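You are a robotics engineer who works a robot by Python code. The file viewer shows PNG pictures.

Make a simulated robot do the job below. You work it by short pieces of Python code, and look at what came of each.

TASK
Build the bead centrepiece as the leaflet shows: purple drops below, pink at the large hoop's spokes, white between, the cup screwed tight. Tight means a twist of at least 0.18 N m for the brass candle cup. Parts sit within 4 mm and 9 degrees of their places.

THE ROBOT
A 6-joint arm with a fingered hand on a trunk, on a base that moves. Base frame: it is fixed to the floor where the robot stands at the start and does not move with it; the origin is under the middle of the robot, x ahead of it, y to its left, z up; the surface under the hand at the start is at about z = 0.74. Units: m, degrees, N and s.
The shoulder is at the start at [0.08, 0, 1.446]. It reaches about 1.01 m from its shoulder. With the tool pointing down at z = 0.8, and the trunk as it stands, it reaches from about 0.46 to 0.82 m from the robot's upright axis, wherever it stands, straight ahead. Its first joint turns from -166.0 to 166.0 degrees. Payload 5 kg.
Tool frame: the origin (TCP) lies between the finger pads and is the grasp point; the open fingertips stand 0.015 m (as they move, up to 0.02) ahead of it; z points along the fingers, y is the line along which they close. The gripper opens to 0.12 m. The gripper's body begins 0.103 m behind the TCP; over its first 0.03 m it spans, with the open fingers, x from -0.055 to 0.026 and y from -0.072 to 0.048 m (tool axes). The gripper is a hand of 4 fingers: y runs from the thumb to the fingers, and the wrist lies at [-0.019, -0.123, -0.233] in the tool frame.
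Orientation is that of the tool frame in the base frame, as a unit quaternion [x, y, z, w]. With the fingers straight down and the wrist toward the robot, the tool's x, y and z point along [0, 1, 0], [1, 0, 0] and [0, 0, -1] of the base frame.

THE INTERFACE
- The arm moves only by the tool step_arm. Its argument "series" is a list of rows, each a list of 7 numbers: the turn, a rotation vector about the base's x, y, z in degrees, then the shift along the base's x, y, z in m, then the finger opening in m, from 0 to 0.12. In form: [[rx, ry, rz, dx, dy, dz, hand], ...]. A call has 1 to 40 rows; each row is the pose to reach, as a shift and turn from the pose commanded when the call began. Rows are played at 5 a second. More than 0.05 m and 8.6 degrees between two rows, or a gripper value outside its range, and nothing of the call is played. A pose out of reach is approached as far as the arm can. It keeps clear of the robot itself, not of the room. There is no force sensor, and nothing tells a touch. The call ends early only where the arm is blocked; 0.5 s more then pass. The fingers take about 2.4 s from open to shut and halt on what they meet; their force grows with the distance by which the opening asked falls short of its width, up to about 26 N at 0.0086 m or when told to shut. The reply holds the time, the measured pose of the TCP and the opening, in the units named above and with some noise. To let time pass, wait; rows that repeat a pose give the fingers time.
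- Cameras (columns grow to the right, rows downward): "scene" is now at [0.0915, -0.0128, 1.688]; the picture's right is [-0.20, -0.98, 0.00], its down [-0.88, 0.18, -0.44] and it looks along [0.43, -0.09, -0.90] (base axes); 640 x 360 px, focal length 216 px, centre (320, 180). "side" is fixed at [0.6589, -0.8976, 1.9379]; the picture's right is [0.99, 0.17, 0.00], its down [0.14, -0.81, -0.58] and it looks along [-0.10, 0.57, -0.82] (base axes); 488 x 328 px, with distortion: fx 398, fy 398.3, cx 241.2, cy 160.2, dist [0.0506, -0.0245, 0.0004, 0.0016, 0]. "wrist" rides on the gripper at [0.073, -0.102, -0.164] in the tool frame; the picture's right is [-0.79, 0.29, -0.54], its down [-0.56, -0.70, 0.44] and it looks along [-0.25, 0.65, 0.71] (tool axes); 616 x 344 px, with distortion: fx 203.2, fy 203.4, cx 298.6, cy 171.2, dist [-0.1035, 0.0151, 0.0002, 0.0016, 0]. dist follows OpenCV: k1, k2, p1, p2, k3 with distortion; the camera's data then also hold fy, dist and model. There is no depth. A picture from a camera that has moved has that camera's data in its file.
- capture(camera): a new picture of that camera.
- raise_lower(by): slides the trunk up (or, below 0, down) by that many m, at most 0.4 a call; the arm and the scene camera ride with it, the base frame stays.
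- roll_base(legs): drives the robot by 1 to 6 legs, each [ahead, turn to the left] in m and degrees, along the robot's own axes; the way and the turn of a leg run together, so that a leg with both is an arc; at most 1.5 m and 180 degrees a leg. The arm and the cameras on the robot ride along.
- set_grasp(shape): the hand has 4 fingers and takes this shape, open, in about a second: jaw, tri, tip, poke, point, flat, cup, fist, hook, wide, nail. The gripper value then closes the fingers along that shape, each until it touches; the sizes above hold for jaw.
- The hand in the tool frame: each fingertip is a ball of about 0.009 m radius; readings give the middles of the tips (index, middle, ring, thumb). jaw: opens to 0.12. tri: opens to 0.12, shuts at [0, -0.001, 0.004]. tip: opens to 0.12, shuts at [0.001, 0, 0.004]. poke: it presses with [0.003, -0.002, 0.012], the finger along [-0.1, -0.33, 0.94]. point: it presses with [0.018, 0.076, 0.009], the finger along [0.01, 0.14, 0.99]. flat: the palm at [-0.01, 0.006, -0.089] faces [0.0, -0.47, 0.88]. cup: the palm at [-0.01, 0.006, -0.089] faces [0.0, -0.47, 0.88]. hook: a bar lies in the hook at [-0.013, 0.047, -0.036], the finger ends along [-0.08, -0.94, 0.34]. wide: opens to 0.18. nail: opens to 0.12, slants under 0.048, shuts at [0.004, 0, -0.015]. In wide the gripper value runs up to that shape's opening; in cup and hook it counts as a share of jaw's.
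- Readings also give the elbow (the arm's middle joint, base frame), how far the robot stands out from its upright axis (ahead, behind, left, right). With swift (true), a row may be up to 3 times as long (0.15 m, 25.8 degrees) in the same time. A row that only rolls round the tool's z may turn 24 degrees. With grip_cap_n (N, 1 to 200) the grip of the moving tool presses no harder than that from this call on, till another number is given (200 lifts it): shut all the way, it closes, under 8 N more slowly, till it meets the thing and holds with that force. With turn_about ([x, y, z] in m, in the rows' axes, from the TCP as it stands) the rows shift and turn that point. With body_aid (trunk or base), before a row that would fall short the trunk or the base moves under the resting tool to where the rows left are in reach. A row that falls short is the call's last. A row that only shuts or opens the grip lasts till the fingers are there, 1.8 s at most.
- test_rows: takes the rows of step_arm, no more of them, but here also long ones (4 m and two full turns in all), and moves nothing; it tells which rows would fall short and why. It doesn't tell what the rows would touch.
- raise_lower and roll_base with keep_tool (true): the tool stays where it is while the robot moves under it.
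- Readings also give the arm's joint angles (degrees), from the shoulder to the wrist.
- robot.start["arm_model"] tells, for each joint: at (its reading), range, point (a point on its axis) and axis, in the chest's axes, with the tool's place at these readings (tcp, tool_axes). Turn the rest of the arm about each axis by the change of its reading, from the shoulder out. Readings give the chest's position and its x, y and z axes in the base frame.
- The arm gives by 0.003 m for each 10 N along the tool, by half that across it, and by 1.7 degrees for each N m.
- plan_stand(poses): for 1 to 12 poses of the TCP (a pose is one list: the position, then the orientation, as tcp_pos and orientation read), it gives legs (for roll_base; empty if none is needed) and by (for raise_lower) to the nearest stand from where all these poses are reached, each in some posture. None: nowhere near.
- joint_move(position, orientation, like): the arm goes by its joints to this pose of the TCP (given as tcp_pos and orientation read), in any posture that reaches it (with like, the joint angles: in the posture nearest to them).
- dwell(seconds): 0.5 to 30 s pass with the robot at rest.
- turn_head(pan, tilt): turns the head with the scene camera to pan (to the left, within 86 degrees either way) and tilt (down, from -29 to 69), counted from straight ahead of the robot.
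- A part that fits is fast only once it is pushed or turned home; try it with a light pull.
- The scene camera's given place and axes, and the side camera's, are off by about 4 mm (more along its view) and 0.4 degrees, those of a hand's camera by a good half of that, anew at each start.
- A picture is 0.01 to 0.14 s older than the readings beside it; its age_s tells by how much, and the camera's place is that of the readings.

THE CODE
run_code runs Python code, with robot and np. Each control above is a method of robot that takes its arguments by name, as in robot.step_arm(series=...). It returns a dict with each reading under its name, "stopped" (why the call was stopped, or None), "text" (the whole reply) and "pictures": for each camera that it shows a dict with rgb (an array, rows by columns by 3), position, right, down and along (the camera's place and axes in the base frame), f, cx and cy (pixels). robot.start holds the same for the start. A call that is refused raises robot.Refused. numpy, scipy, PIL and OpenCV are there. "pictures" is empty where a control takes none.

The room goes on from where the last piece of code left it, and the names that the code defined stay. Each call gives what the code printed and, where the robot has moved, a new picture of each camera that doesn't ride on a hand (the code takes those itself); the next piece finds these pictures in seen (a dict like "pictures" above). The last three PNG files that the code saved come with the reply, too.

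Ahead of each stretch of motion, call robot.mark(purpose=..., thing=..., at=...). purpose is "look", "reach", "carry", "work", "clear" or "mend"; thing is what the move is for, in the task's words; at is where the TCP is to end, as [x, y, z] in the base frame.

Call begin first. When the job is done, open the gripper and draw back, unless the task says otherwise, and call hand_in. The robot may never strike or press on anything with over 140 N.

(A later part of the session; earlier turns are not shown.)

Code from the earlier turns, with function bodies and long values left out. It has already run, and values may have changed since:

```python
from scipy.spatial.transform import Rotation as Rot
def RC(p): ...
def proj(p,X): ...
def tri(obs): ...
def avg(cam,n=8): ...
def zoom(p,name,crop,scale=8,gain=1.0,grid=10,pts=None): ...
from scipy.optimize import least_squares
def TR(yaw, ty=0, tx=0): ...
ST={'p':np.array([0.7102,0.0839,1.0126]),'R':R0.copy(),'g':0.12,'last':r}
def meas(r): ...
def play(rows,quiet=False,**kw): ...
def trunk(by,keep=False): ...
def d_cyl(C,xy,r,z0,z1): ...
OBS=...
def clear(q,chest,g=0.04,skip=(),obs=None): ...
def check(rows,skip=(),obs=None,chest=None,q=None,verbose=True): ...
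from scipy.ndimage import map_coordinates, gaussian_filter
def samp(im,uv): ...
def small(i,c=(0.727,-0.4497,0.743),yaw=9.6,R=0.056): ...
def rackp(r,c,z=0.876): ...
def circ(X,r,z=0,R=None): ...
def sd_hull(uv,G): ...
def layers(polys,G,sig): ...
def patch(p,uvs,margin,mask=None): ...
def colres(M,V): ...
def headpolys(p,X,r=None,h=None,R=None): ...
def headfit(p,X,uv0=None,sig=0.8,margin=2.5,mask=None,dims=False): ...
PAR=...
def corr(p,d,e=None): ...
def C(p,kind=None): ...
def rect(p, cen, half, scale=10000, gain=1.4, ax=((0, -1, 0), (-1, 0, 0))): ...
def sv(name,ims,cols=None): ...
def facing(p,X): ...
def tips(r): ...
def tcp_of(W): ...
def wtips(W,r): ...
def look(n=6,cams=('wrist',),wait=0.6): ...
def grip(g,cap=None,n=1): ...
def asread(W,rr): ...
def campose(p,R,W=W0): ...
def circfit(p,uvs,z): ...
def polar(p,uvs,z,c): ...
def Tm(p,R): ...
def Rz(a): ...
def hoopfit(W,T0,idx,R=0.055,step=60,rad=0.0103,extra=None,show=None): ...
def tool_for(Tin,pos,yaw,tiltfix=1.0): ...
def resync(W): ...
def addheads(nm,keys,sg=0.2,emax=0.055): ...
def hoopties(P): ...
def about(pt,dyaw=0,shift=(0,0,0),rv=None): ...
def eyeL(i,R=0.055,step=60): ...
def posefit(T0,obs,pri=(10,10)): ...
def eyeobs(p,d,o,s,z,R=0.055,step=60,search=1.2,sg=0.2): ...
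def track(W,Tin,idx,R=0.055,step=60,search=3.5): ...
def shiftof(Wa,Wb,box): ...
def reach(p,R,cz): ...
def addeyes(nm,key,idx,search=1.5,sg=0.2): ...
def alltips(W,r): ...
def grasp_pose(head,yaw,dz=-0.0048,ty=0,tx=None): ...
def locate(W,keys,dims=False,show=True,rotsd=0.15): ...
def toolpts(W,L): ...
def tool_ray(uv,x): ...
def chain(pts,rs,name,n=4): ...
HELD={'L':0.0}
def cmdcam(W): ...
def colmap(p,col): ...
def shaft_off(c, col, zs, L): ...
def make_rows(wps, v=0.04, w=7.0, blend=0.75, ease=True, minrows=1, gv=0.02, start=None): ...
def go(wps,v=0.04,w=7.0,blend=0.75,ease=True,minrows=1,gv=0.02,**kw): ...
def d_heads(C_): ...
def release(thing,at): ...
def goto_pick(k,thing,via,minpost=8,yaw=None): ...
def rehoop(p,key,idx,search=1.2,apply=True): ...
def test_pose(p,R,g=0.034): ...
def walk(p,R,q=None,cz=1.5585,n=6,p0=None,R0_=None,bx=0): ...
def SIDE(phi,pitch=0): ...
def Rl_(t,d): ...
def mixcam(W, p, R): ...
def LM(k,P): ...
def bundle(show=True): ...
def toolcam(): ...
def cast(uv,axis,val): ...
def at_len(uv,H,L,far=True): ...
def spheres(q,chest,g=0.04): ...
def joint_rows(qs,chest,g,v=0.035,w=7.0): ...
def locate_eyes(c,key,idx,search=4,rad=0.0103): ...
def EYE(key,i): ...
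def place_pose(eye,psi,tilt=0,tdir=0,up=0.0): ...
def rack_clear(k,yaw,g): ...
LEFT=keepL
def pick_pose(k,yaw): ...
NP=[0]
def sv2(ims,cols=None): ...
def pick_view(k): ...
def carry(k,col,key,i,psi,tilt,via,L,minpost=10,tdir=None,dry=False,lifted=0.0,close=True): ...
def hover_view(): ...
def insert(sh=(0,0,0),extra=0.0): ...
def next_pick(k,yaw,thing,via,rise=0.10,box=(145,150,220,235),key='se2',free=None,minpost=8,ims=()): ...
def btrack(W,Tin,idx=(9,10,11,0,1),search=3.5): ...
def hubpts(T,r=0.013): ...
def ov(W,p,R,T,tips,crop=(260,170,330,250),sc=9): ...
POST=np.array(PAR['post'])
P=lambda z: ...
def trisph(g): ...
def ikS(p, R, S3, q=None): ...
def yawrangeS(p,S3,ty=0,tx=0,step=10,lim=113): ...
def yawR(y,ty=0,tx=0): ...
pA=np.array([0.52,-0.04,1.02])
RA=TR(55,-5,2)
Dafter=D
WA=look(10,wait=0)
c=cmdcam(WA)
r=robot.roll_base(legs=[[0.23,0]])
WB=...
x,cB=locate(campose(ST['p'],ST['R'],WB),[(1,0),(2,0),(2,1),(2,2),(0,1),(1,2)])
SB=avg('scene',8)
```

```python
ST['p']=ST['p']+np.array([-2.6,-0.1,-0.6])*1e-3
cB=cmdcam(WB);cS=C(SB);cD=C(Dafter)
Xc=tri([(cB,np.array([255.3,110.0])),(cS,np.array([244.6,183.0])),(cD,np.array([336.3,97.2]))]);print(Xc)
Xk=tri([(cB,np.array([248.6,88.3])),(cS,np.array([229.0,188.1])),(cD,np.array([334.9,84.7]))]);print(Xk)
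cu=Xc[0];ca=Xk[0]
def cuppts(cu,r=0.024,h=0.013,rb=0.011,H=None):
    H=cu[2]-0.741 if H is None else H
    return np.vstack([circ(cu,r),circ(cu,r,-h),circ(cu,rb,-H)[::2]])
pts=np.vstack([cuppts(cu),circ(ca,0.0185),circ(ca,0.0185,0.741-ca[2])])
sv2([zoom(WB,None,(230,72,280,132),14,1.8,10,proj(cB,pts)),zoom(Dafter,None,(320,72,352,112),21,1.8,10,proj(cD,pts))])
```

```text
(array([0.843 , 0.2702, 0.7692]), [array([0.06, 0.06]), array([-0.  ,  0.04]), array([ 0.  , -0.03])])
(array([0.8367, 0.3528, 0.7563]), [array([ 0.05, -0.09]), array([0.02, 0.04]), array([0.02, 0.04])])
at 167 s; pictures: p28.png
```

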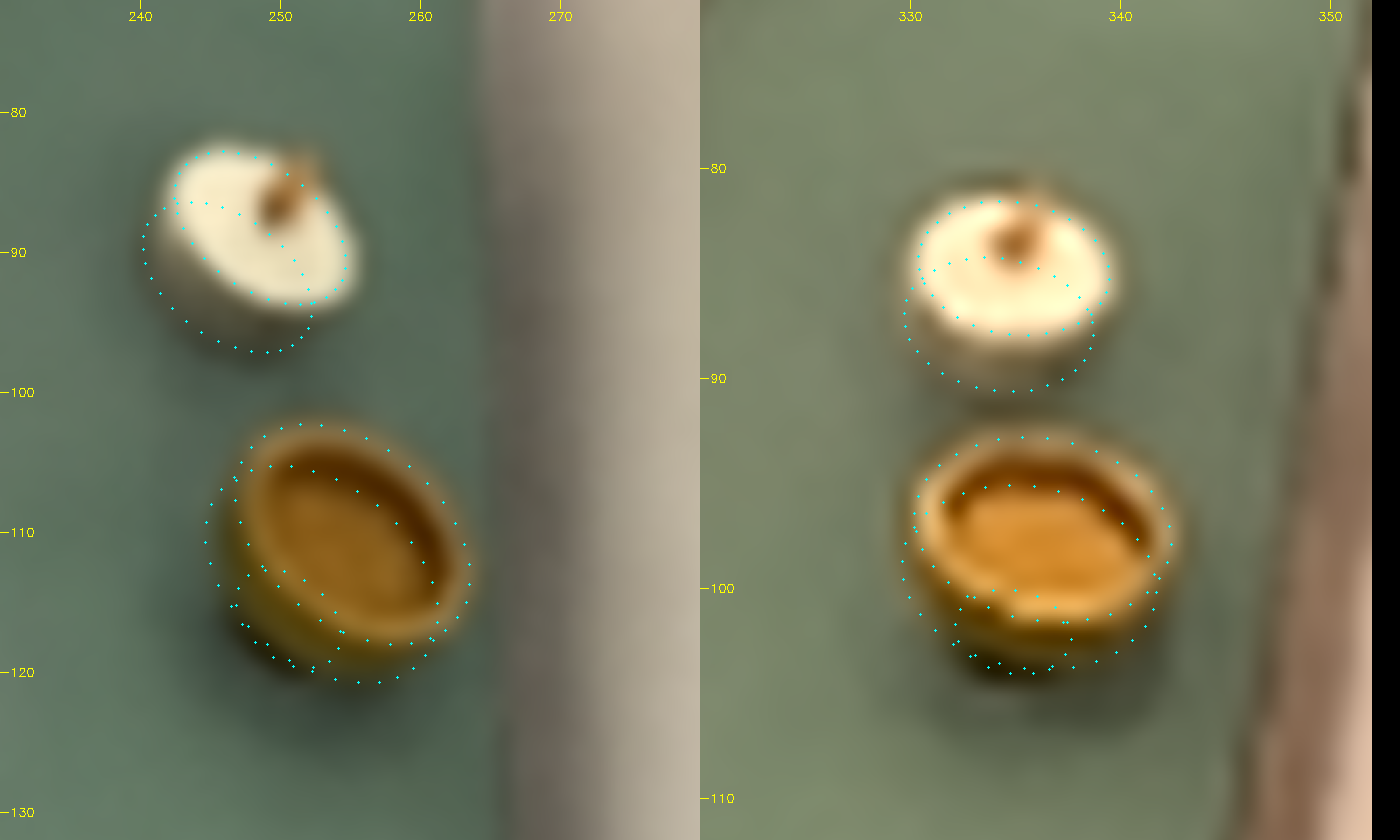

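```python
PAR['cup']=cu;PAR['candle']=ca
OBS['candle']=lambda C_:np.minimum(d_cyl(C_,PAR['candle'][:2],0.019,0.74,0.757),d_cyl(C_,PAR['candle'][:2],0.004,0.74,0.775))
GCUP=np.array([0.0005,0.0012,0.0039])
for yaw,ty,tx in ((84,-6,0.5),(80,-6,1),(84,-7,1),(88,-7,1),(80,-8,1)):
    Rc=TR(yaw,ty,tx);pc=np.r_[cu[:2],0.7632]-Rc@GCUP
    wpsB=[(np.array([0.812,0.12,0.92]),TR(75,-7,2),0.065),(pc+[-0.010,-0.012,0.06],Rc,0.065,0.035),(pc+[-0.001,0,0.022],Rc,0.065,0.02),(pc,Rc,0.065,0.011)]
    rowsB=make_rows(wpsB,blend=1.5,start=0.065);print(yaw,ty,tx);e,b=check(rowsB,obs={k:OBS[k] for k in ('wall','leaflet','candle','rack')})
    print(robot.test_rows(series=rowsB)['text'][:150])
```

```text
84 -6 0.5
rows 15 ik 0.0 {'wall': (11, 'curl', 12), 'leaflet': (40, 'fore', 10), 'candle': (14, 'indextip', 14), 'rack': (73, 'thumbtip', 2)} qmin [ -16.    5.   19.   32.  -97. -100.] qmax [ 18.  37. 109.  46. -46. -67.]
every row is in reach
fingertips at the last pose, as now bent (base frame): [[0.836, 0.311, 0.76], [0.859, 0.31, 0.763], [0.868, 0.258, 0.835], [0.83
80 -6 1
rows 15 ik 0.0 {'wall': (9, 'curl', 13), 'leaflet': (34, 'fore', 11), 'candle': (13, 'indextip', 14), 'rack': (73, 'thumbtip', 2)} qmin [-17.   5.  28.  32. -97. -91.] qmax [ 18.  33. 109.  42. -46. -67.]
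every row is in reach
fingertips at the last pose, as now bent (base frame): [[0.839, 0.312, 0.759], [0.861, 0.309, 0.763], [0.867, 0.257, 0.835], [0.
84 -7 1
rows 15 ik 0.0 {'wall': (12, 'curl', 14), 'leaflet': (37, 'fore', 10), 'candle': (13, 'indextip', 14), 'rack': (73, 'thumbtip', 2)} qmin [-17.   5.  25.  32. -97. -97.] qmax [ 18.  35. 109.  44. -47. -67.]
every row is in reach
fingertips at the last pose, as now bent (base frame): [[0.836, 0.311, 0.759], [0.859, 0.31, 0.763], [0.867, 0.259, 0.836], [0.8
88 -7 1
rows 15 ik 0.82 {'wall': (8, 'wrist', 12), 'leaflet': (43, 'fore', 10), 'candle': (15, 'indextip', 13), 'rack': (73, 'thumbtip', 2)} qmin [ -16.    5.   12.   32.  -97. -107.] qmax [ 18.  41. 109.  48. -45. -67.]
every row is in reach
fingertips at the last pose, as now bent (base frame): [[0.833, 0.311, 0.759], [0.856, 0.311, 0.763], [0.868, 0.261, 0.836], [0.
80 -8 1
rows 15 ik 0.0 {'wall': (12, 'curl', 13), 'leaflet': (27, 'fore', 12), 'candle': (13, 'indextip', 14), 'rack': (73, 'thumbtip', 2)} qmin [-17.   5.  33.  31. -97. -90.] qmax [ 18.  30. 109.  41. -46. -67.]
every row is in reach
fingertips at the last pose, as now bent (base frame): [[0.839, 0.312, 0.759], [0.861, 0.309, 0.763], [0.865, 0.258, 0.836], [0.
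at 167 s; pictures: scene, side
```

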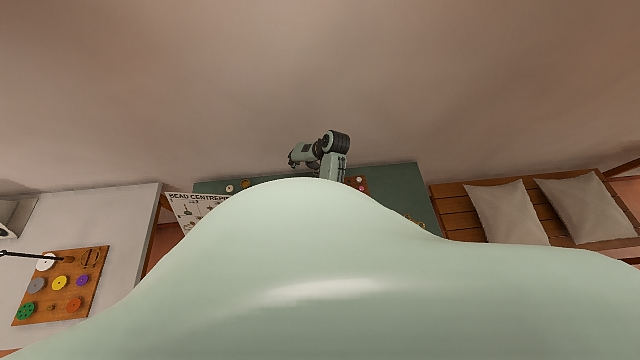

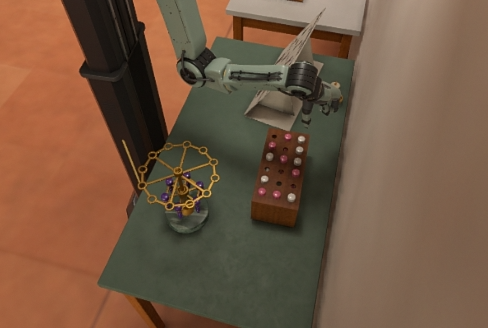

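```python
Rc=TR(82,-6.5,0);pc=np.r_[cu[:2],0.7632]-Rc@GCUP
wpsB=[(np.array([0.812,0.12,0.92]),TR(75,-7,2),0.065),(pc+[-0.010,-0.012,0.06],Rc,0.065,0.035),(pc+[-0.001,0,0.022],Rc,0.065,0.018),(pc,Rc,0.065,0.010)]
rowsB=make_rows(wpsB,blend=1.5,start=0.065);e,b=check(rowsB,obs={k:OBS[k] for k in ('wall','leaflet','candle','rack')})
t=robot.test_rows(series=rowsB);assert 'every row' in t['text'] and b['leaflet'][0]>25 and b['wall'][0]>8
robot.mark(purpose='reach',thing='brass candle cup',at=np.round(pc,4).tolist())
r=play(rowsB)
WC,DC=look(8,('wrist','side'));c=cmdcam(WC)
pts=np.vstack([cuppts(cu,0.0235,0.011,0.012),circ(ca,0.019),circ(ca,0.019,0.741-ca[2])])
sv2([zoom(WC,None,(220,120,350,270),6.5,1.8,10,proj(c,pts)),zoom(DC,None,(260,20,380,140),8,1.3,10)])
```

```text
rows 16 ik 0.0 {'wall': (11, 'curl', 13), 'leaflet': (34, 'fore', 11), 'candle': (14, 'indextip', 14), 'rack': (73, 'thumbtip', 2)} qmin [-16.   5.  26.  32. -97. -96.] qmax [ 18.  34. 109.  45. -47. -67.]
t 170.5 n 16 p [0.8419 0.2695 0.7657] err mm [-1.   0.5 -1.4] rot [0.   0.29 0.19] w 0.0642 tips [0.0123, 0.0416, 0.005] [0.0006, -0.0421, 0.0031] chest 1.5226 q [-16.2, 34.0, 0.0, 25.4, 44.8, -46.9, -95.9]
at 171 s; pictures: scene, side, p29.png
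```

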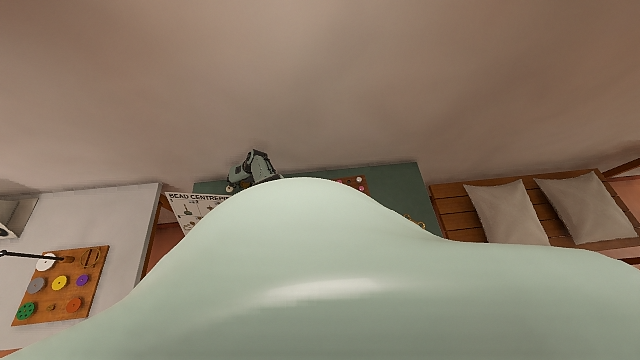

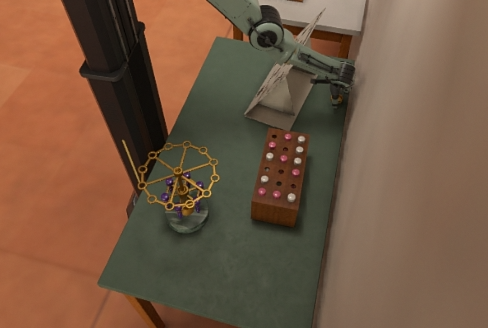

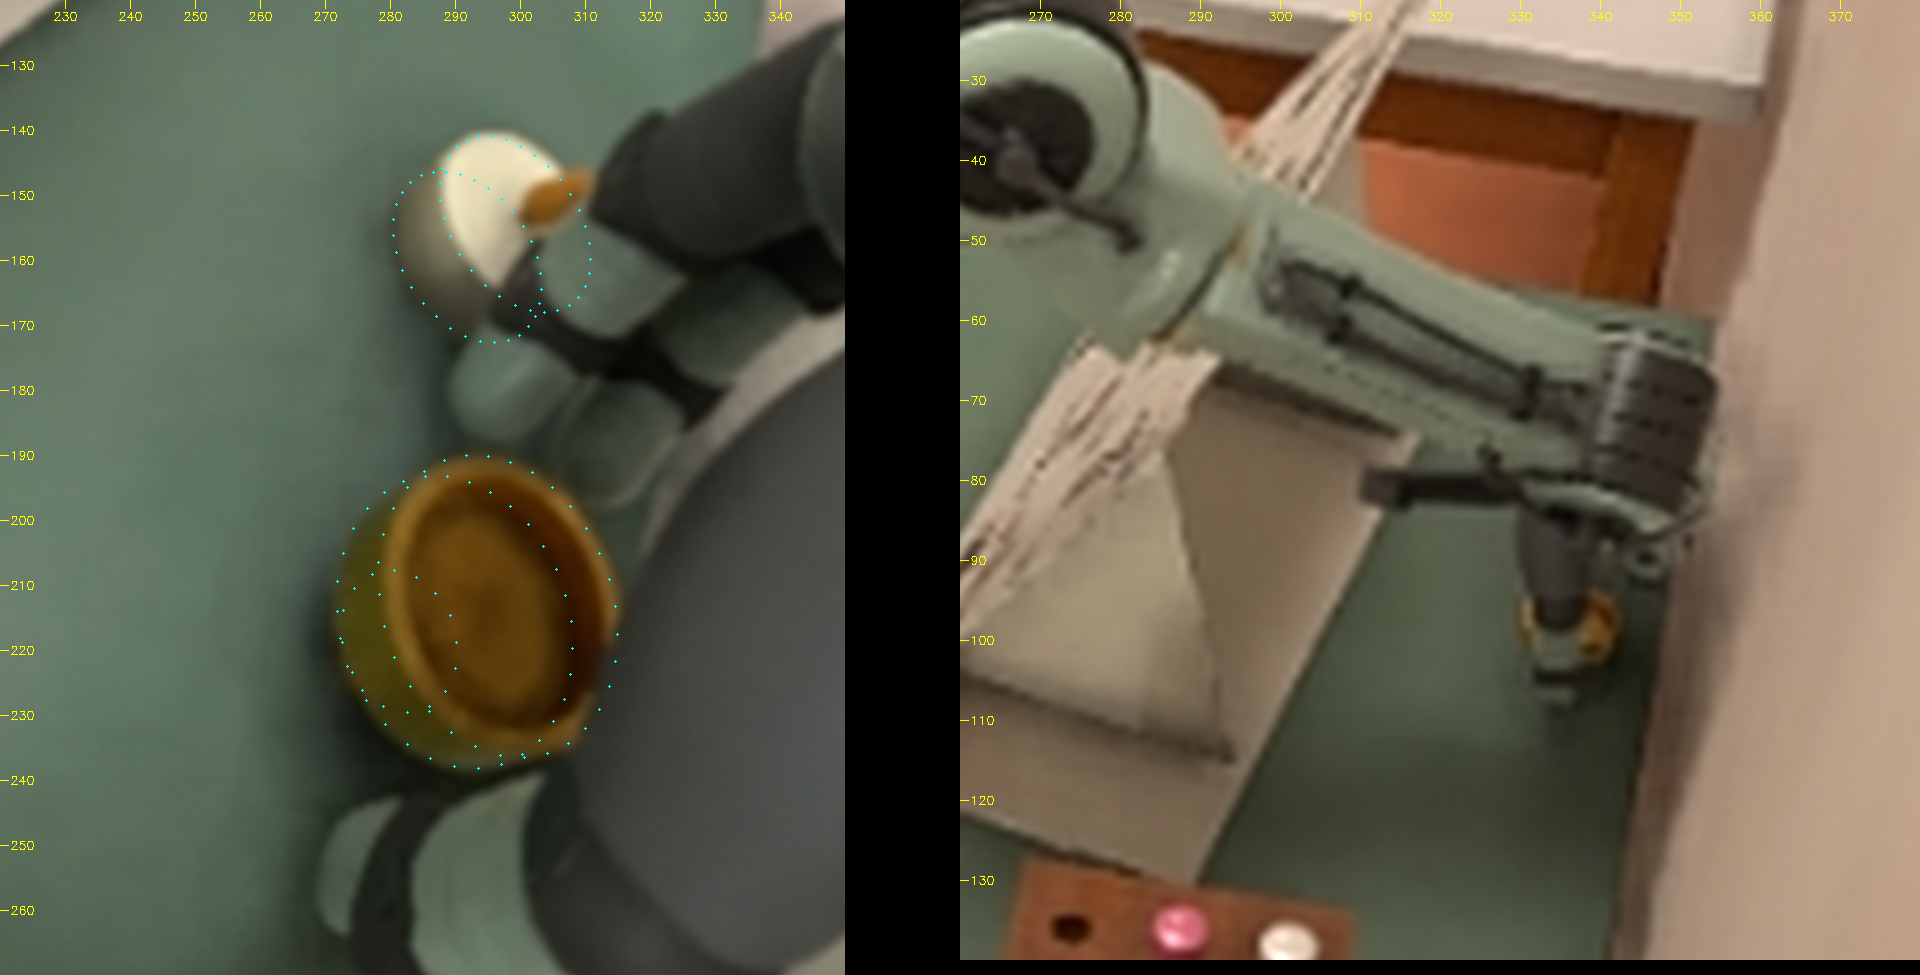

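```python
robot.mark(purpose='reach',thing='brass candle cup',at=np.round(pc,4).tolist())
r=grip(0.0,cap=10);print(r['fingertips'])
WC2=look(6)
assert 0.03<r['grip_width']<0.055
Tcup0=np.linalg.inv(Tm(ST['p'],ST['R']))@Tm(cu,np.eye(3))
def cupov(W,Tin,crop=(255,175,330,255),sc=10):
    T=Tm(ST['p'],ST['R'])@Tin;P=np.vstack([circ(np.zeros(3),0.0238),circ(np.zeros(3),0.020),circ(np.zeros(3),0.0238,-0.011)])@T[:3,:3].T+T[:3,3]
    return zoom(W,None,crop,sc,2.0,10,proj(cmdcam(W),P))
sv2([cupov(WC2,Tcup0)])
```

```text
t 172.2 n 1 p [0.8416 0.2692 0.7656] err mm [-1.3  0.2 -1.5] rot [0.   0.29 0.19] w 0.0401 tips [0.0111, 0.0279, 0.0034] [-0.0005, -0.0307, 0.0029] chest 1.5226 q [-16.2, 33.9, 0.0, 25.6, 44.7, -46.9, -95.8]
[[0.0111, 0.0279, 0.0034], [-0.0105, 0.0268, 0.0043], [-0.033, -0.0079, -0.0681], [-0.0005, -0.0307, 0.0029]]
at 172 s; pictures: scene, side, p30.png
```

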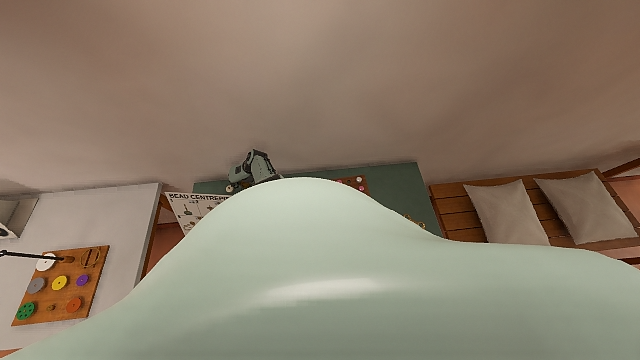

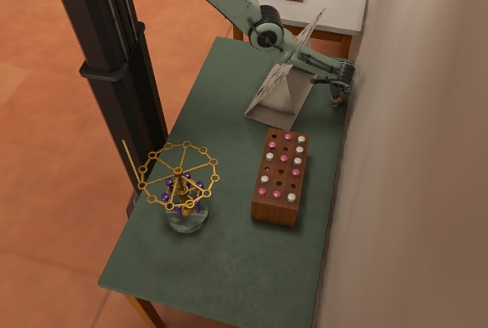

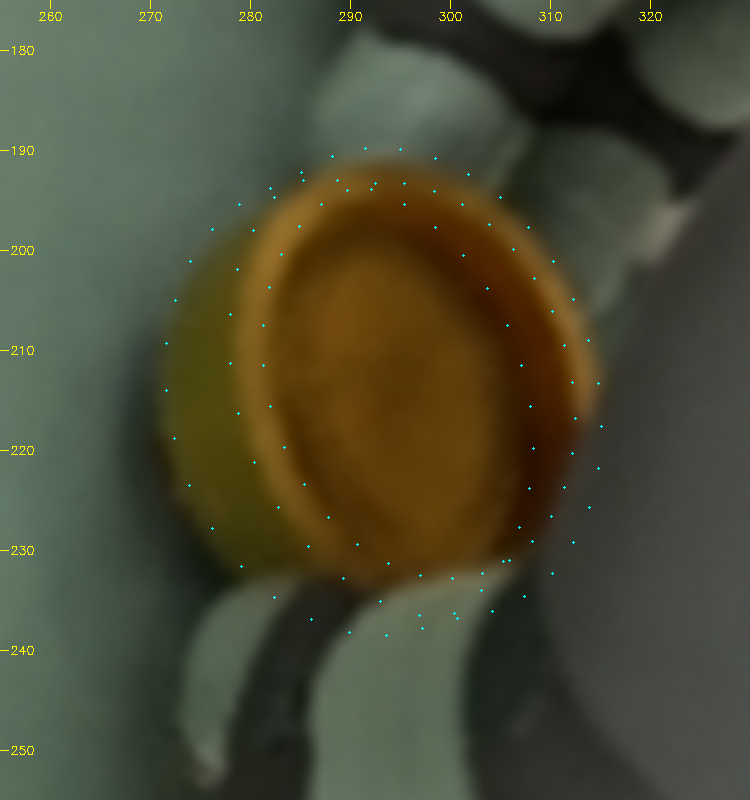

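```python
HELD['pts']=[Tcup0[:3,:3]@np.array(v)+Tcup0[:3,3] for v in [(0,0,-0.022),(0.007,0,-0.022),(-0.007,0,-0.022),(0,0.007,-0.022),(0,-0.007,-0.022)]]
pC=np.array([0.61,-0.285,1.025]);RC_=TR(20,-6.5,0)
wpsC=[(pc+[-0.001,0,0.02],Rc,0,0.012),(pc+[-0.012,-0.014,0.065],Rc,0,0.03),(np.array([0.805,0.11,0.925]),TR(72,-6.5,0),0),(np.array([0.73,-0.06,0.975]),TR(50,-6.5,0),0),(pC,RC_,0)]
rowsC=make_rows(wpsC,blend=1.5,start=0.0);e,b=check([l[:6]+[0.042] for l in rowsC])
t=robot.test_rows(series=rowsC);print(t['text'][:200])
q,e,ch=ikS(pC+[0,0,0.035],RC_,(0.3077,0,1.5577));print(q,e,clear(q,(0,0,1.5577),0.042))
assert 'every row' in t['text'] and b['leaflet'][0]>25 and b['wall'][0]>8 and e<1
robot.mark(purpose='carry',thing='brass candle cup',at=[POST[0],POST[1],1.03])
r=play(rowsC);print(r['fingertips'])
WC3=look(6);sv2([cupov(WC3,Tcup0),zoom(WC3,None,(0,100,400,344),3,1.3,40)])
```

```text
rows 21 ik 0.0 {'post': (154, 'fore', 20), 'rack': (59, 'drop', 11), 'wall': (11, 'curl', 0), 'leaflet': (34, 'fore', 2), 'table': (5, 'drop', 0), 'heads': (185, 'thumbtip', 20), 'hoop1': (187, 'thumbtip', 20), 'base': (282, 'drop', 20), 'hoop2': (86, 'thumbtip', 20), 'candle': (25, 'indextip', 0)} qmin [ -16.   -1.   29.   33. -104.  -94.] qmax [ 60.  32. 119.  43. -48. -68.]
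every row is in reach
fingertips at the last pose, as now bent (base frame): [[0.633, -0.265, 1.019], [0.639, -0.286, 1.021], [0.611, -0.311, 1.095], [0.582, -0.295, 1.021]]
[  60.0682    2.7192    0.      118.047    36.4794 -103.9173  -67.8137] 2.860324887692536e-13 {'post': (30, 'drop'), 'rack': (243, 'indextip'), 'wall': (409, 'index'), 'leaflet': (406, 'index'), 'table': (294, 'drop'), 'heads': (138, 'drop'), 'hoop1': (151, 'drop'), 'base': (269, 'drop'), 'hoop2': (36, 'drop'), 'candle': (781, 'index')}
t 176.9 n 21 p [ 0.6086 -0.2839  1.0229] err mm [-1.4  1.1 -2.1] rot [ 0.36 -0.19  0.09] w 0.0378 tips [0.0109, 0.0277, 0.0048] [0.0002, -0.0296, 0.0028] chest 1.5226 q [60.4, 2.5, 0.0, 118.0, 37.0, -103.9, -68.2]
[[0.0109, 0.0277, 0.0048], [-0.0105, 0.0268, 0.0043], [-0.0337, -0.0058, -0.077], [0.0002, -0.0296, 0.0028]]
at 177 s; pictures: scene, side
```

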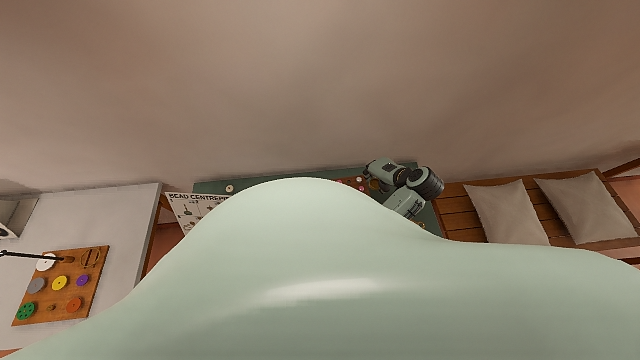

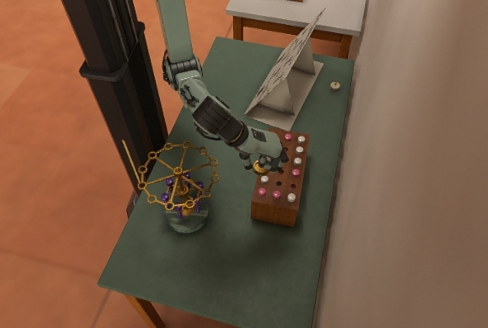

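```python
def sv2(ims,cols=None): NP[0]+=1;sv('q%d.png'%NP[0],ims,cols)
robot.mark(purpose='carry',thing='brass candle cup',at=[POST[0],POST[1],1.03])
pz=ST['p'].copy()
r=trunk(0.035);ST['p']=pz+[0,0,0.035]
r=robot.roll_base(legs=[[-0.228,0]]);print(r['text']);ST['last']=r
assert not r['stopped']
ST['p']=ST['p']+[-0.228,0,0]
pm,Rm=meas(r);print(pm-ST['p'],Rot.from_matrix(Rm@ST['R'].T).as_rotvec(degrees=True))
WC4,DC4=look(8,('wrist','side'));c=cmdcam(WC4)
hp=np.vstack([circ(LM(('be2',i),PAR),0.0103)[::3] for i in range(12)]+[circ(np.r_[POST,1.002],0.013)[::2],circ(np.r_[POST,1.012],0.0035)[::4]])
sv2([cupov(WC3,np.linalg.inv(Tm(ST['p'],ST['R']))@Tm(ST['p'],ST['R'])@Tcup0),cupov(WC4,Tcup0)])
sv2([zoom(WC4,None,(100,100,400,344),4,1.4,20,proj(c,hp)),zoom(DC4,None,(130,110,230,220),8,1.4,10,proj(C(DC4),hp))])
```

```text
t 177.9 None p [ 0.6088 -0.2858  1.0573] err mm [-1.2 -0.8 -2.1] chest [0.2288, 0.0007, 1.557] [-0.837, 0.003]
time_s: 179.9
tcp_pos: [0.3833, -0.2847, 1.0575]
orientation: [0.572, 0.818, -0.032, 0.044]
grip_width: 0.0377
shape: tri
fingertips: [[0.0114, 0.0268, 0.0049], [-0.0105, 0.0268, 0.0043], [-0.0337, -0.0058, -0.077], [0.0002, -0.0296, 0.0028]]
joint angles: [60.3, 2.6, 0.0, 117.9, 36.6, -104.1, -68.1]
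elbow: [0.1108, -0.0492, 1.1503]
trunk travel left (down, up): [-0.836, 0.004]
robot x, y, heading: [0.0022, 0.0018, 0.1]
stands out: [0.457, 0.296, 0.338, 0.38]
chest position: [0.0029, 0.0006, 1.5569]
chest axes: [[1.0, -0.0011, -0.0018], [0.0011, 1.0, 0.0001], [0.0018, -0.0001, 1.0]]
head pan, tilt: [-11.8, 63.8]
[ 0.0013  0.0003 -0.0025] [0.2058 0.1981 0.0658]
at 180 s; pictures: scene, side, q32.png
```

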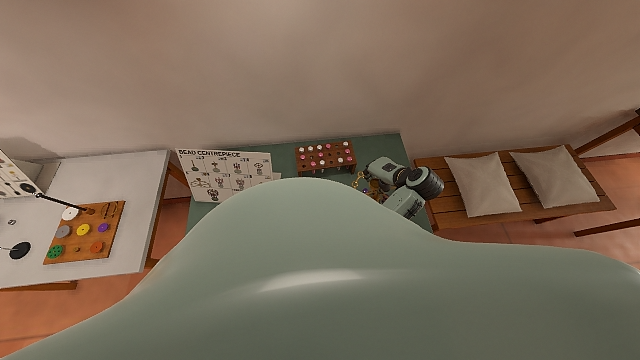

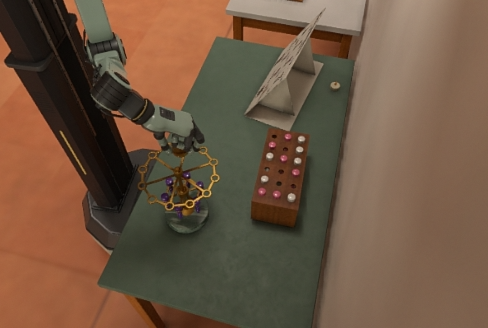

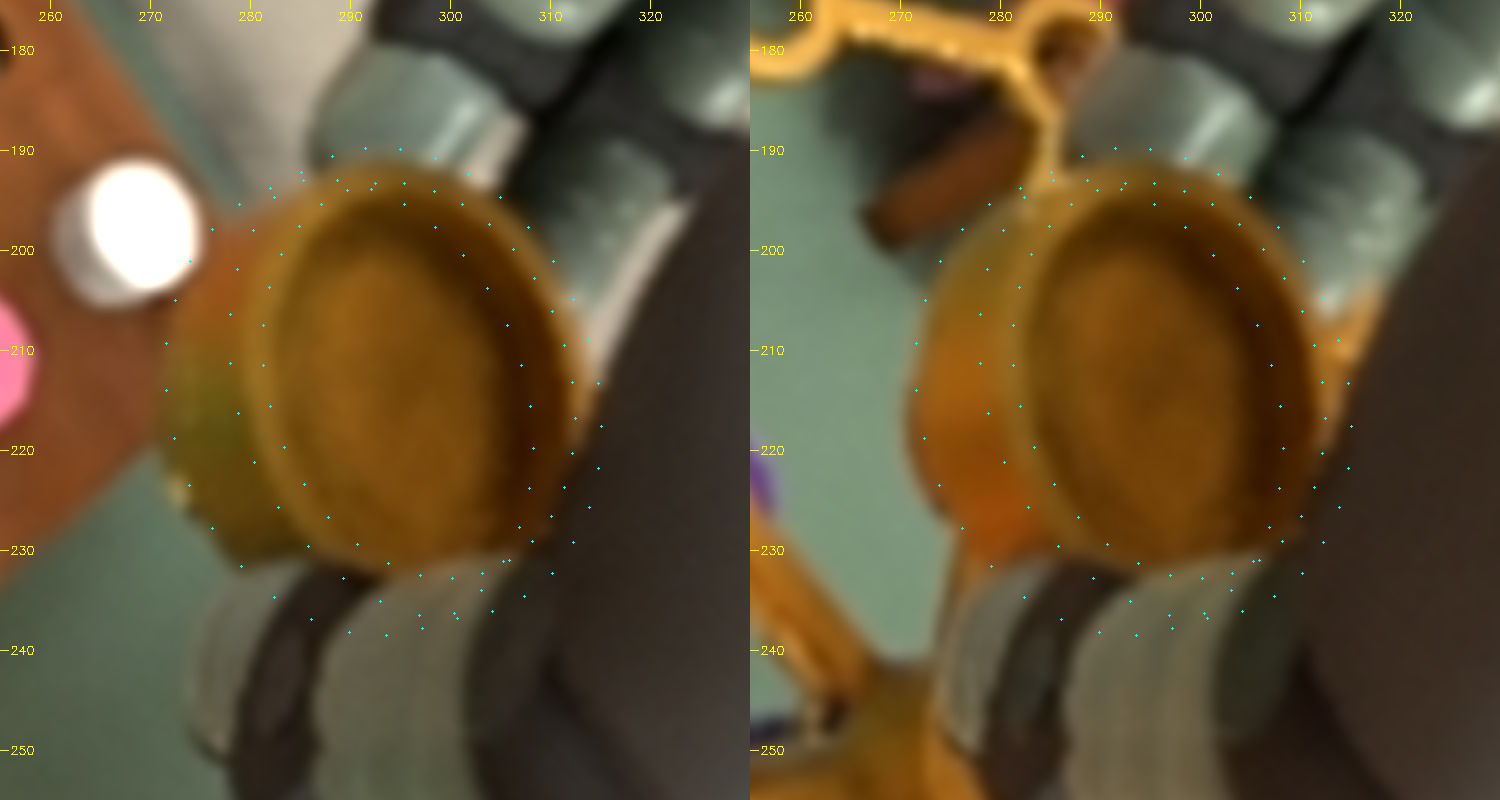

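```python
sv2([zoom(WC4,None,(100,100,400,344),3.6,1.4,20,proj(c,hp)),zoom(DC4,None,(130,110,230,220),8,1.4,10,proj(C(DC4),hp))])
def toolcam0(W): return C(campose(np.zeros(3),np.eye(3),W))
def cupcurves(x,dims):
    # x: rim centre in the tool frame (3), tilt (2); the cup's up is the tool's -z
    ro,ri,h,dp=dims;R=Rot.from_rotvec([x[3],x[4],0],degrees=True).as_matrix()
    def cv_(r,z,a): a=np.radians(a);return x[:3]+np.c_[r*np.cos(a),r*np.sin(a),0*a+z]@R.T
    return {'ro':lambda a:cv_(ro,0,a),'ri':lambda a:cv_(ri,0,a),'lo':lambda a:cv_(ro,h,a),'fl':lambda a:cv_(ri,dp,a)}
ARC={'ro':np.r_[np.arange(-50,170,8)],'ri':np.arange(-55,175,8),'lo':np.arange(-55,45,6),'fl':np.arange(70,200,10)}
def cupfit(W,x0,dims,free=(0,1,2,3,4),fitdims=False,arcs=None,srch=(2.0,1.2,0.8,0.8)):
    ct=toolcam0(W);f=np.log(gaussian_filter(W['f32'],(0.5,0.5,0))+12);x=np.array(x0,float);dims=np.array(dims,float);arcs=arcs or ARC
    sc=np.array([1e-3,1e-3,1e-3,1,1])
    for s in srch:
        cv_=cupcurves(x,dims);O=[]
        for k,a in arcs.items():
            u=proj(ct,cv_[k](a));t=proj(ct,cv_[k](a+1))-u;t/=np.linalg.norm(t,axis=1)[:,None];n=np.c_[t[:,1],-t[:,0]]
            n*=np.sign(((u-proj(ct,cv_[k](np.arange(0,360,30))).mean(0))*n).sum(1))[:,None]
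            ds=np.linspace(-s,s,21);G=np.zeros((len(a),len(ds)))
            for j,d in enumerate(ds):
                g=np.array([sum(samp(f[...,ch],u+t*tt+n*(d+0.5))-samp(f[...,ch],u+t*tt+n*(d-0.5)) for tt in (-1,0,1)) for ch in range(3)])
                G[:,j]=np.linalg.norm(g,axis=0)*((g[0]>0) if k=='ri' else (g[0]<0) if k=='fl' else 1)
            j=G.argmax(1);ok=(j>0)&(j<len(ds)-1)&(G.max(1)>0.1)
            O.append((k,a[ok],(u+n*ds[j][:,None])[ok],n[ok]))
        def mk(v):
            y=x.copy();y[list(free)]+=v[:len(free)]*sc[list(free)];return y,(dims+v[len(free):]*1e-3 if fitdims else dims)
        def res(v):
            cv_=cupcurves(*mk(v));return np.r_[np.concatenate([((proj(ct,cv_[k](a))-u)*n).sum(1) for k,a,u,n in O if len(a)])/0.25,v/5]
        so=least_squares(res,np.zeros(len(free)+(4 if fitdims else 0)),loss='soft_l1');x,dims=mk(so.x)
    print('x',(x/sc).round(2),'dims',(dims*1000).round(2),'n',[len(o[1]) for o in O],'rms',(np.sqrt(np.mean(so.fun**2))*0.25).round(2),'sd',np.sqrt(np.diag(np.linalg.inv(so.jac.T@so.jac))).round(2))
    cv_=cupcurves(x,dims);im=zoom(W,None,(262,180,322,245),10,2.2,10,np.vstack([proj(ct,cv_[k](a)) for k,a in arcs.items()]))
    return x,dims,im
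ax=-Tcup0[:3,2];x0=np.r_[Tcup0[:3,3],np.degrees(-np.arcsin(ax[1])),np.degrees(np.arcsin(ax[0]))];print(x0)
xa,DIM,im0=cupfit(WC,x0,(0.0235,0.020,0.011,0.008),free=(0,1),fitdims=True)
xb,_,im1=cupfit(WC2,xa+[0,-0.0015,0,0,0],DIM)
xc,_,im2=cupfit(WC3,xb+[0,0,0,0,5],DIM)
xd,_,im3=cupfit(WC4,xc,DIM)
sv2([im0,im1,im2,im3],2)
```

```text
[-0.0002  0.0012 -0.0021  0.      6.5   ]
x [-1.03  1.57 -2.05  0.    6.5 ] dims [23.62 19.69 11.35  9.91] n [26, 29, 13, 7] rms 0.29 sd [0.1  0.11 0.11 0.1  0.3  0.34]
x [-0.85 -0.04 -2.62  1.39  5.75] dims [23.62 19.69 11.35  9.91] n [25, 28, 14, 11] rms 0.34 sd [0.37 0.75 1.05 0.45 0.46]
x [-0.42 -1.   -3.85 -0.03 10.18] dims [23.62 19.69 11.35  9.91] n [18, 28, 6, 9] rms 0.35 sd [0.45 0.81 1.17 0.47 0.5 ]
x [ 1.93 -5.22 -9.74  0.92 13.33] dims [23.62 19.69 11.35  9.91] n [16, 28, 10, 8] rms 0.33 sd [0.39 0.76 1.06 0.54 0.42]
at 180 s; pictures: q35.png
```

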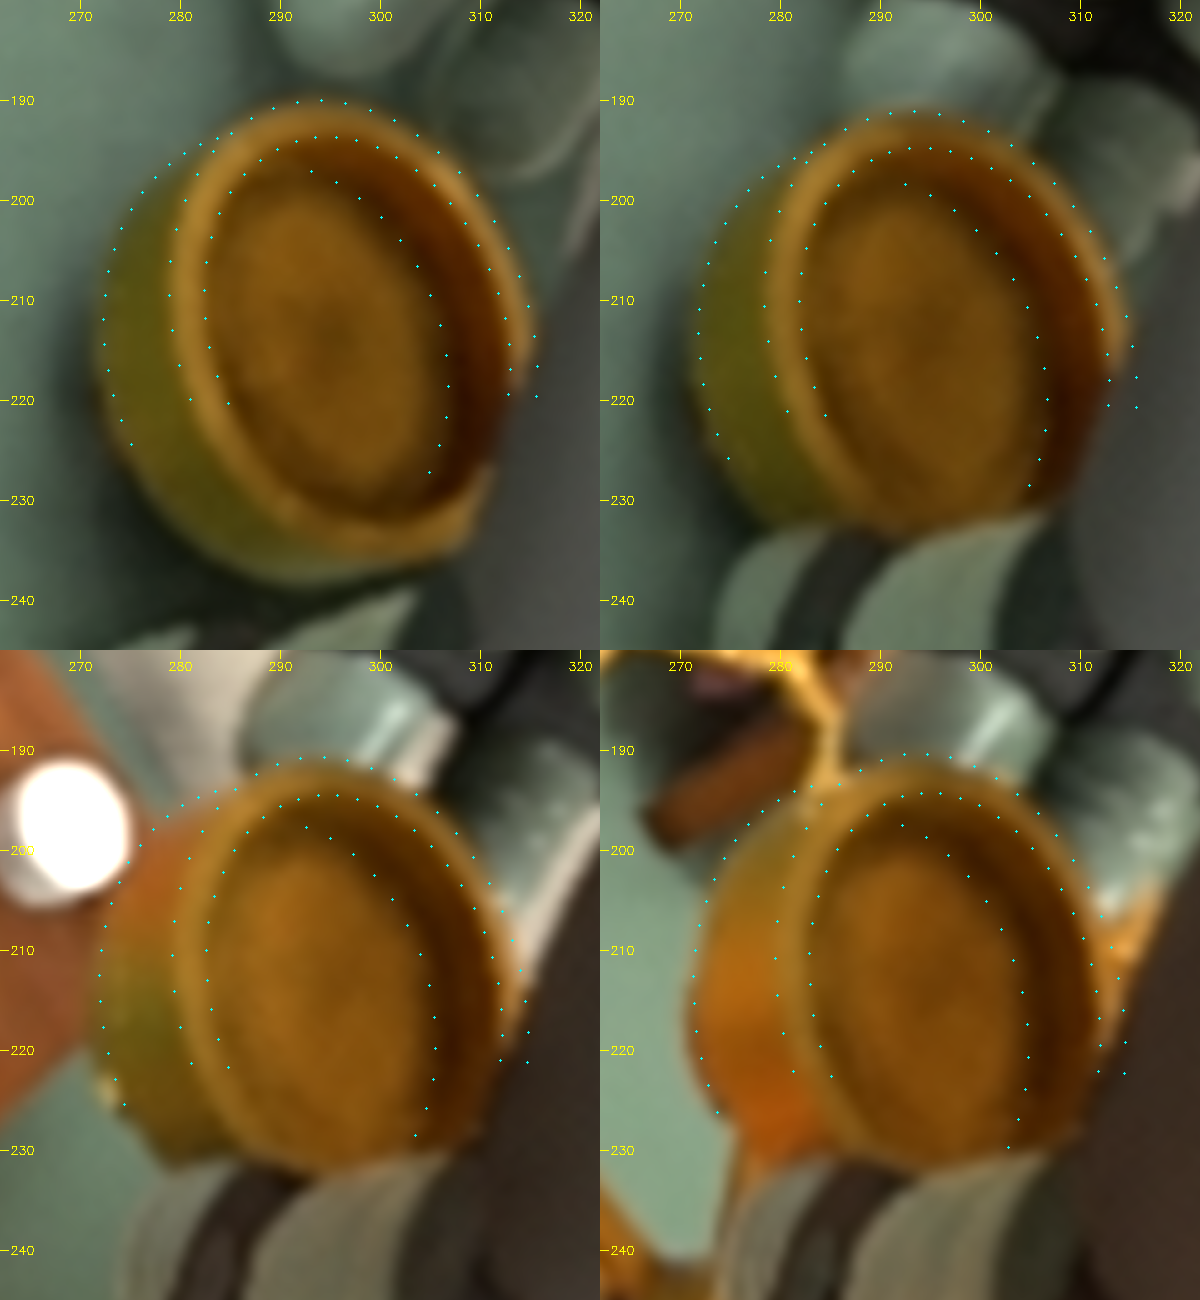

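```python
import os
print([(f,os.path.getsize(f)) for f in ('p22.png','p26.png','p31.png','q32.png','q33.png','q34.png','q35.png') if os.path.exists(f)],os.getcwd())
def cupfit2(W,x0,ymid=-0.0005):
    x=np.array(x0,float)
    x[1]=ymid+0.0055*np.sin(np.radians(x[3]))
    return cupfit(W,x,DIM,free=(0,2,3,4))
xb,_,im1=cupfit2(WC2,xb)
xc,_,im2=cupfit2(WC3,xb+[0,0,0,0,4])
xd,_,im3=cupfit2(WC4,xc+[0,0,0,0,2])
sv2([im1,im2,im3])
sv2([zoom(WC4,None,(100,100,400,344),3.2,1.4,20,proj(c,hp))])
sv2([zoom(DC4,None,(130,110,230,220),8,1.4,10,proj(C(DC4),hp))])
```

```text
[('p22.png', 1335686), ('p26.png', 1002370), ('p31.png', 883610), ('q32.png', 635276), ('q33.png', 1254592), ('q34.png', 1141646), ('q35.png', 822384)] /workdir/runs/start0
x [-0.69 -0.37 -3.05  1.53  5.93] dims [23.62 19.69 11.35  9.91] n [25, 28, 14, 11] rms 0.34 sd [0.08 0.15 0.42 0.31]
x [-0.81 -0.35 -2.85 -0.55 10.13] dims [23.62 19.69 11.35  9.91] n [20, 28, 5, 9] rms 0.34 sd [0.09 0.15 0.43 0.34]
x [-0.41 -0.55 -3.29 -1.68 12.64] dims [23.62 19.69 11.35  9.91] n [16, 28, 12, 5] rms 0.28 sd [0.09 0.16 0.48 0.37]
at 180 s; pictures: q36.png, q37.png, q38.png
```

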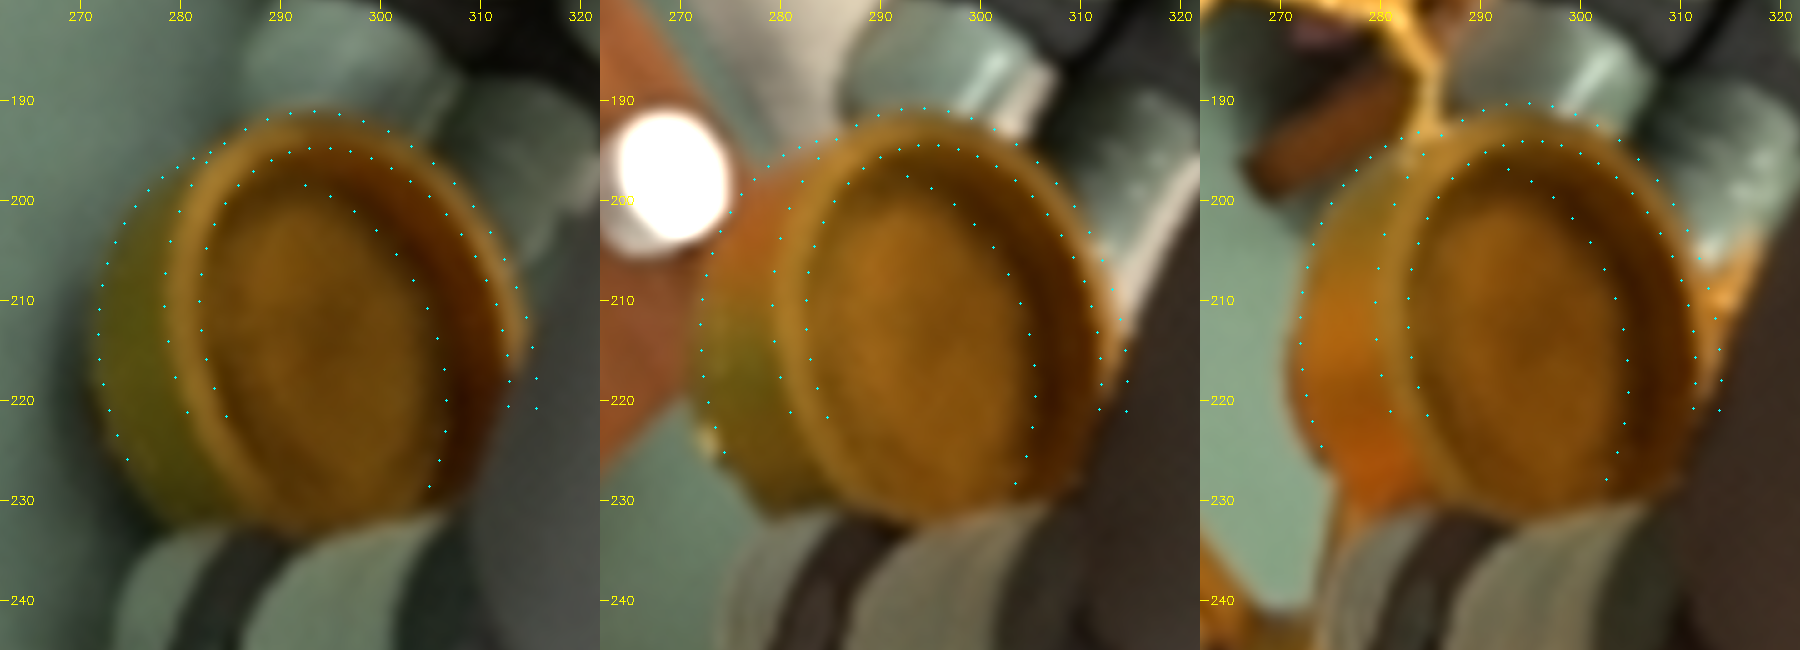

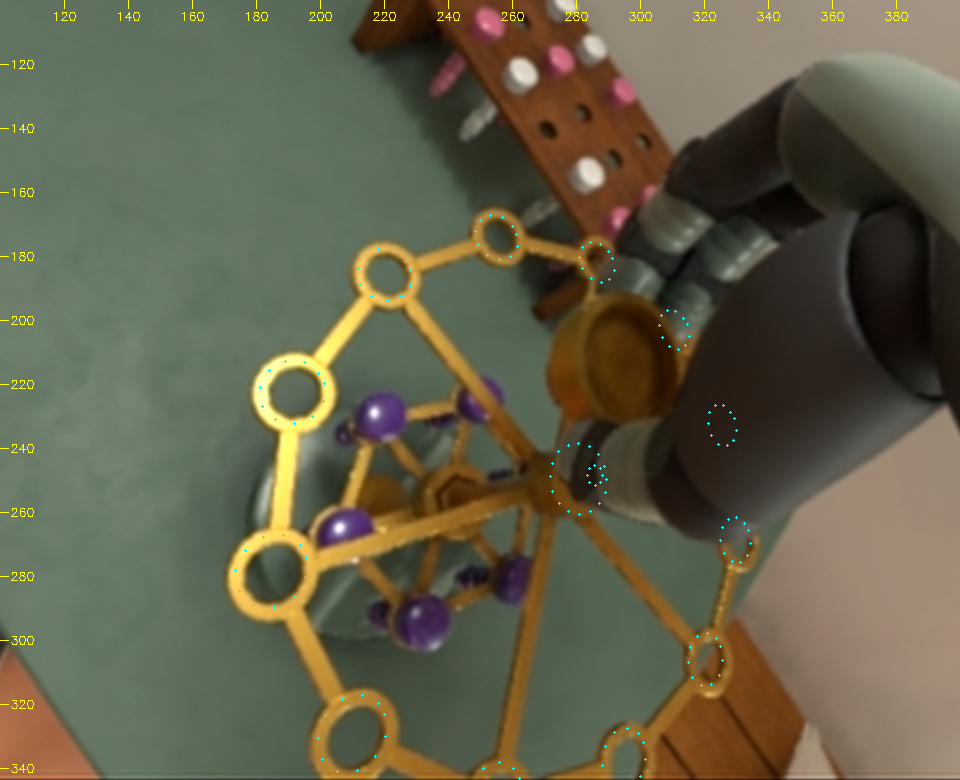

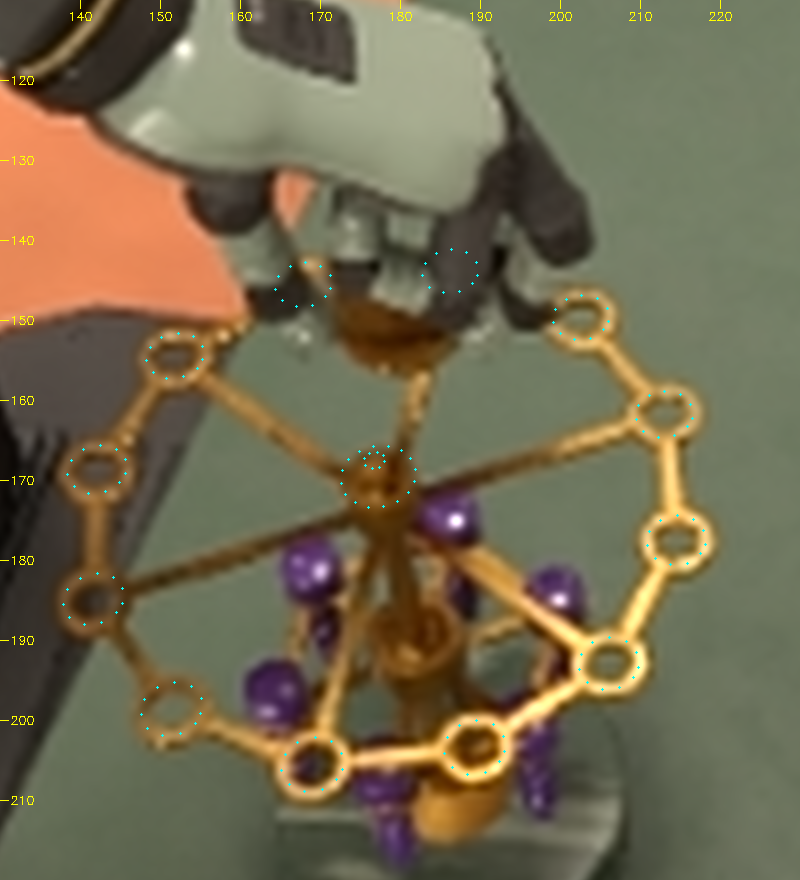

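```python
d,sd=locate_eyes(cmdcam(WC4),'be2',[2,3,4,5,6,9],search=2.5);print('true-cmd',d.round(2),sd.round(2))
ST['p']=ST['p']+d*1e-3
CH=0.0285
def cupT(x): return Tm(np.array(x[:3]),Rot.from_rotvec([x[3],x[4],0],degrees=True).as_matrix())
def cup_tool(x,zb,yaw,xy=None):
    # tool pose that holds the cup upright with the foot of its boss at height zb over the post
    Tw=Tm(np.r_[POST if xy is None else xy,zb+CH],TR(yaw));T=Tw@np.linalg.inv(cupT(x));return T[:3,3],T[:3,:3]
xp=xd+[0,0,0,-0.5,1.3]
YAW0=25
p1,R1=cup_tool(xp,1.021,YAW0);p2,_=cup_tool(xp,1.0085,YAW0)
rows=make_rows([(p1,R1,0,0.016),(p2,R1,0,0.005)],w=4,blend=0.5,start=0)
HELD['pts']=[];e,b=check([l[:6]+[0.042] for l in rows])
t=robot.test_rows(series=rows);assert 'every row' in t['text'],t['text']
robot.mark(purpose='carry',thing='brass candle cup',at=np.round(p2,4).tolist())
r=play(rows);print(r['fingertips'],r['joints allow a turn about the tool\'s z of'])
WC5,DC5=look(6,('wrist','side'),wait=0.3);c=cmdcam(WC5)
xe,_,im=cupfit2(WC5,xp)
print(proj(c,[LM(('be2',i),PAR) for i in range(12)]).round())
d,sd=locate_eyes(c,'be2',[2,3,4,5,6],search=3.5);print('true-cmd',d.round(2),sd.round(2))
Tw=Tm(ST['p']+d*1e-3,ST['R'])@cupT(xe);print('rim',Tw[:3,3],'foot',(Tw@[0,0,CH,1])[:3],'axis',Tw[:3,2])
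sv2([im,zoom(WC5,None,(150,130,350,344),3,1.4,20,proj(c,hp)),zoom(DC5,None,(155,135,205,185),12,1.6,10)])
```

```text
true-cmd [ 0.24  0.68 -1.73] [0.11 0.11 0.29]
rows 7 ik 0.0 {'post': (21, 'indextip', 5), 'rack': (228, 'indextip', 6), 'wall': (410, 'index', 0), 'leaflet': (408, 'index', 0), 'table': (276, 'indextip', 6), 'heads': (121, 'indextip', 6), 'hoop1': (133, 'indextip', 6), 'base': (251, 'indextip', 6), 'hoop2': (22, 'indextip', 6), 'candle': (782, 'index', 0)} qmin [  61.    2.  114.   35. -104.  -81.] qmax [ 62.   3. 118.  36. -99. -70.]
t 181.7 n 7 p [ 0.3782 -0.3215  1.0382] err mm [ 0.1 -1.9  4.5] rot [-0.13 -0.05 -0.14] w 0.0373 tips [0.0114, 0.0268, 0.0049] [-0.0009, -0.0298, 0.0036] chest 1.557 q [62.0, 2.8, 0.0, 114.3, 34.7, -99.2, -80.5]
[[0.0114, 0.0268, 0.0049], [-0.0105, 0.0268, 0.0043], [-0.0337, -0.0058, -0.077], [-0.0009, -0.0298, 0.0036]] [170.0, -30.0]
x [-1.39 -0.71 -3.11 -5.1  13.18] dims [23.62 19.69 11.35  9.91] n [11, 22, 2, 7] rms 0.36 sd [0.12 0.17 0.61 0.52]
[[310. 180.]
 [289. 153.]
 [259. 137.]
 [221. 139.]
 [183. 168.]
 [166. 227.]
 [185. 290.]
 [231. 321.]
 [276. 316.]
 [307. 288.]
 [321. 251.]
 [321. 214.]]
true-cmd [-0.17 -1.23  5.35] [0.12 0.09 0.3 ]
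rim [ 0.3777 -0.3216  1.0424] foot [ 0.3791 -0.3213  1.014 ] axis [ 0.0513  0.0095 -0.9986]
at 182 s; pictures: scene, side, q39.png
```

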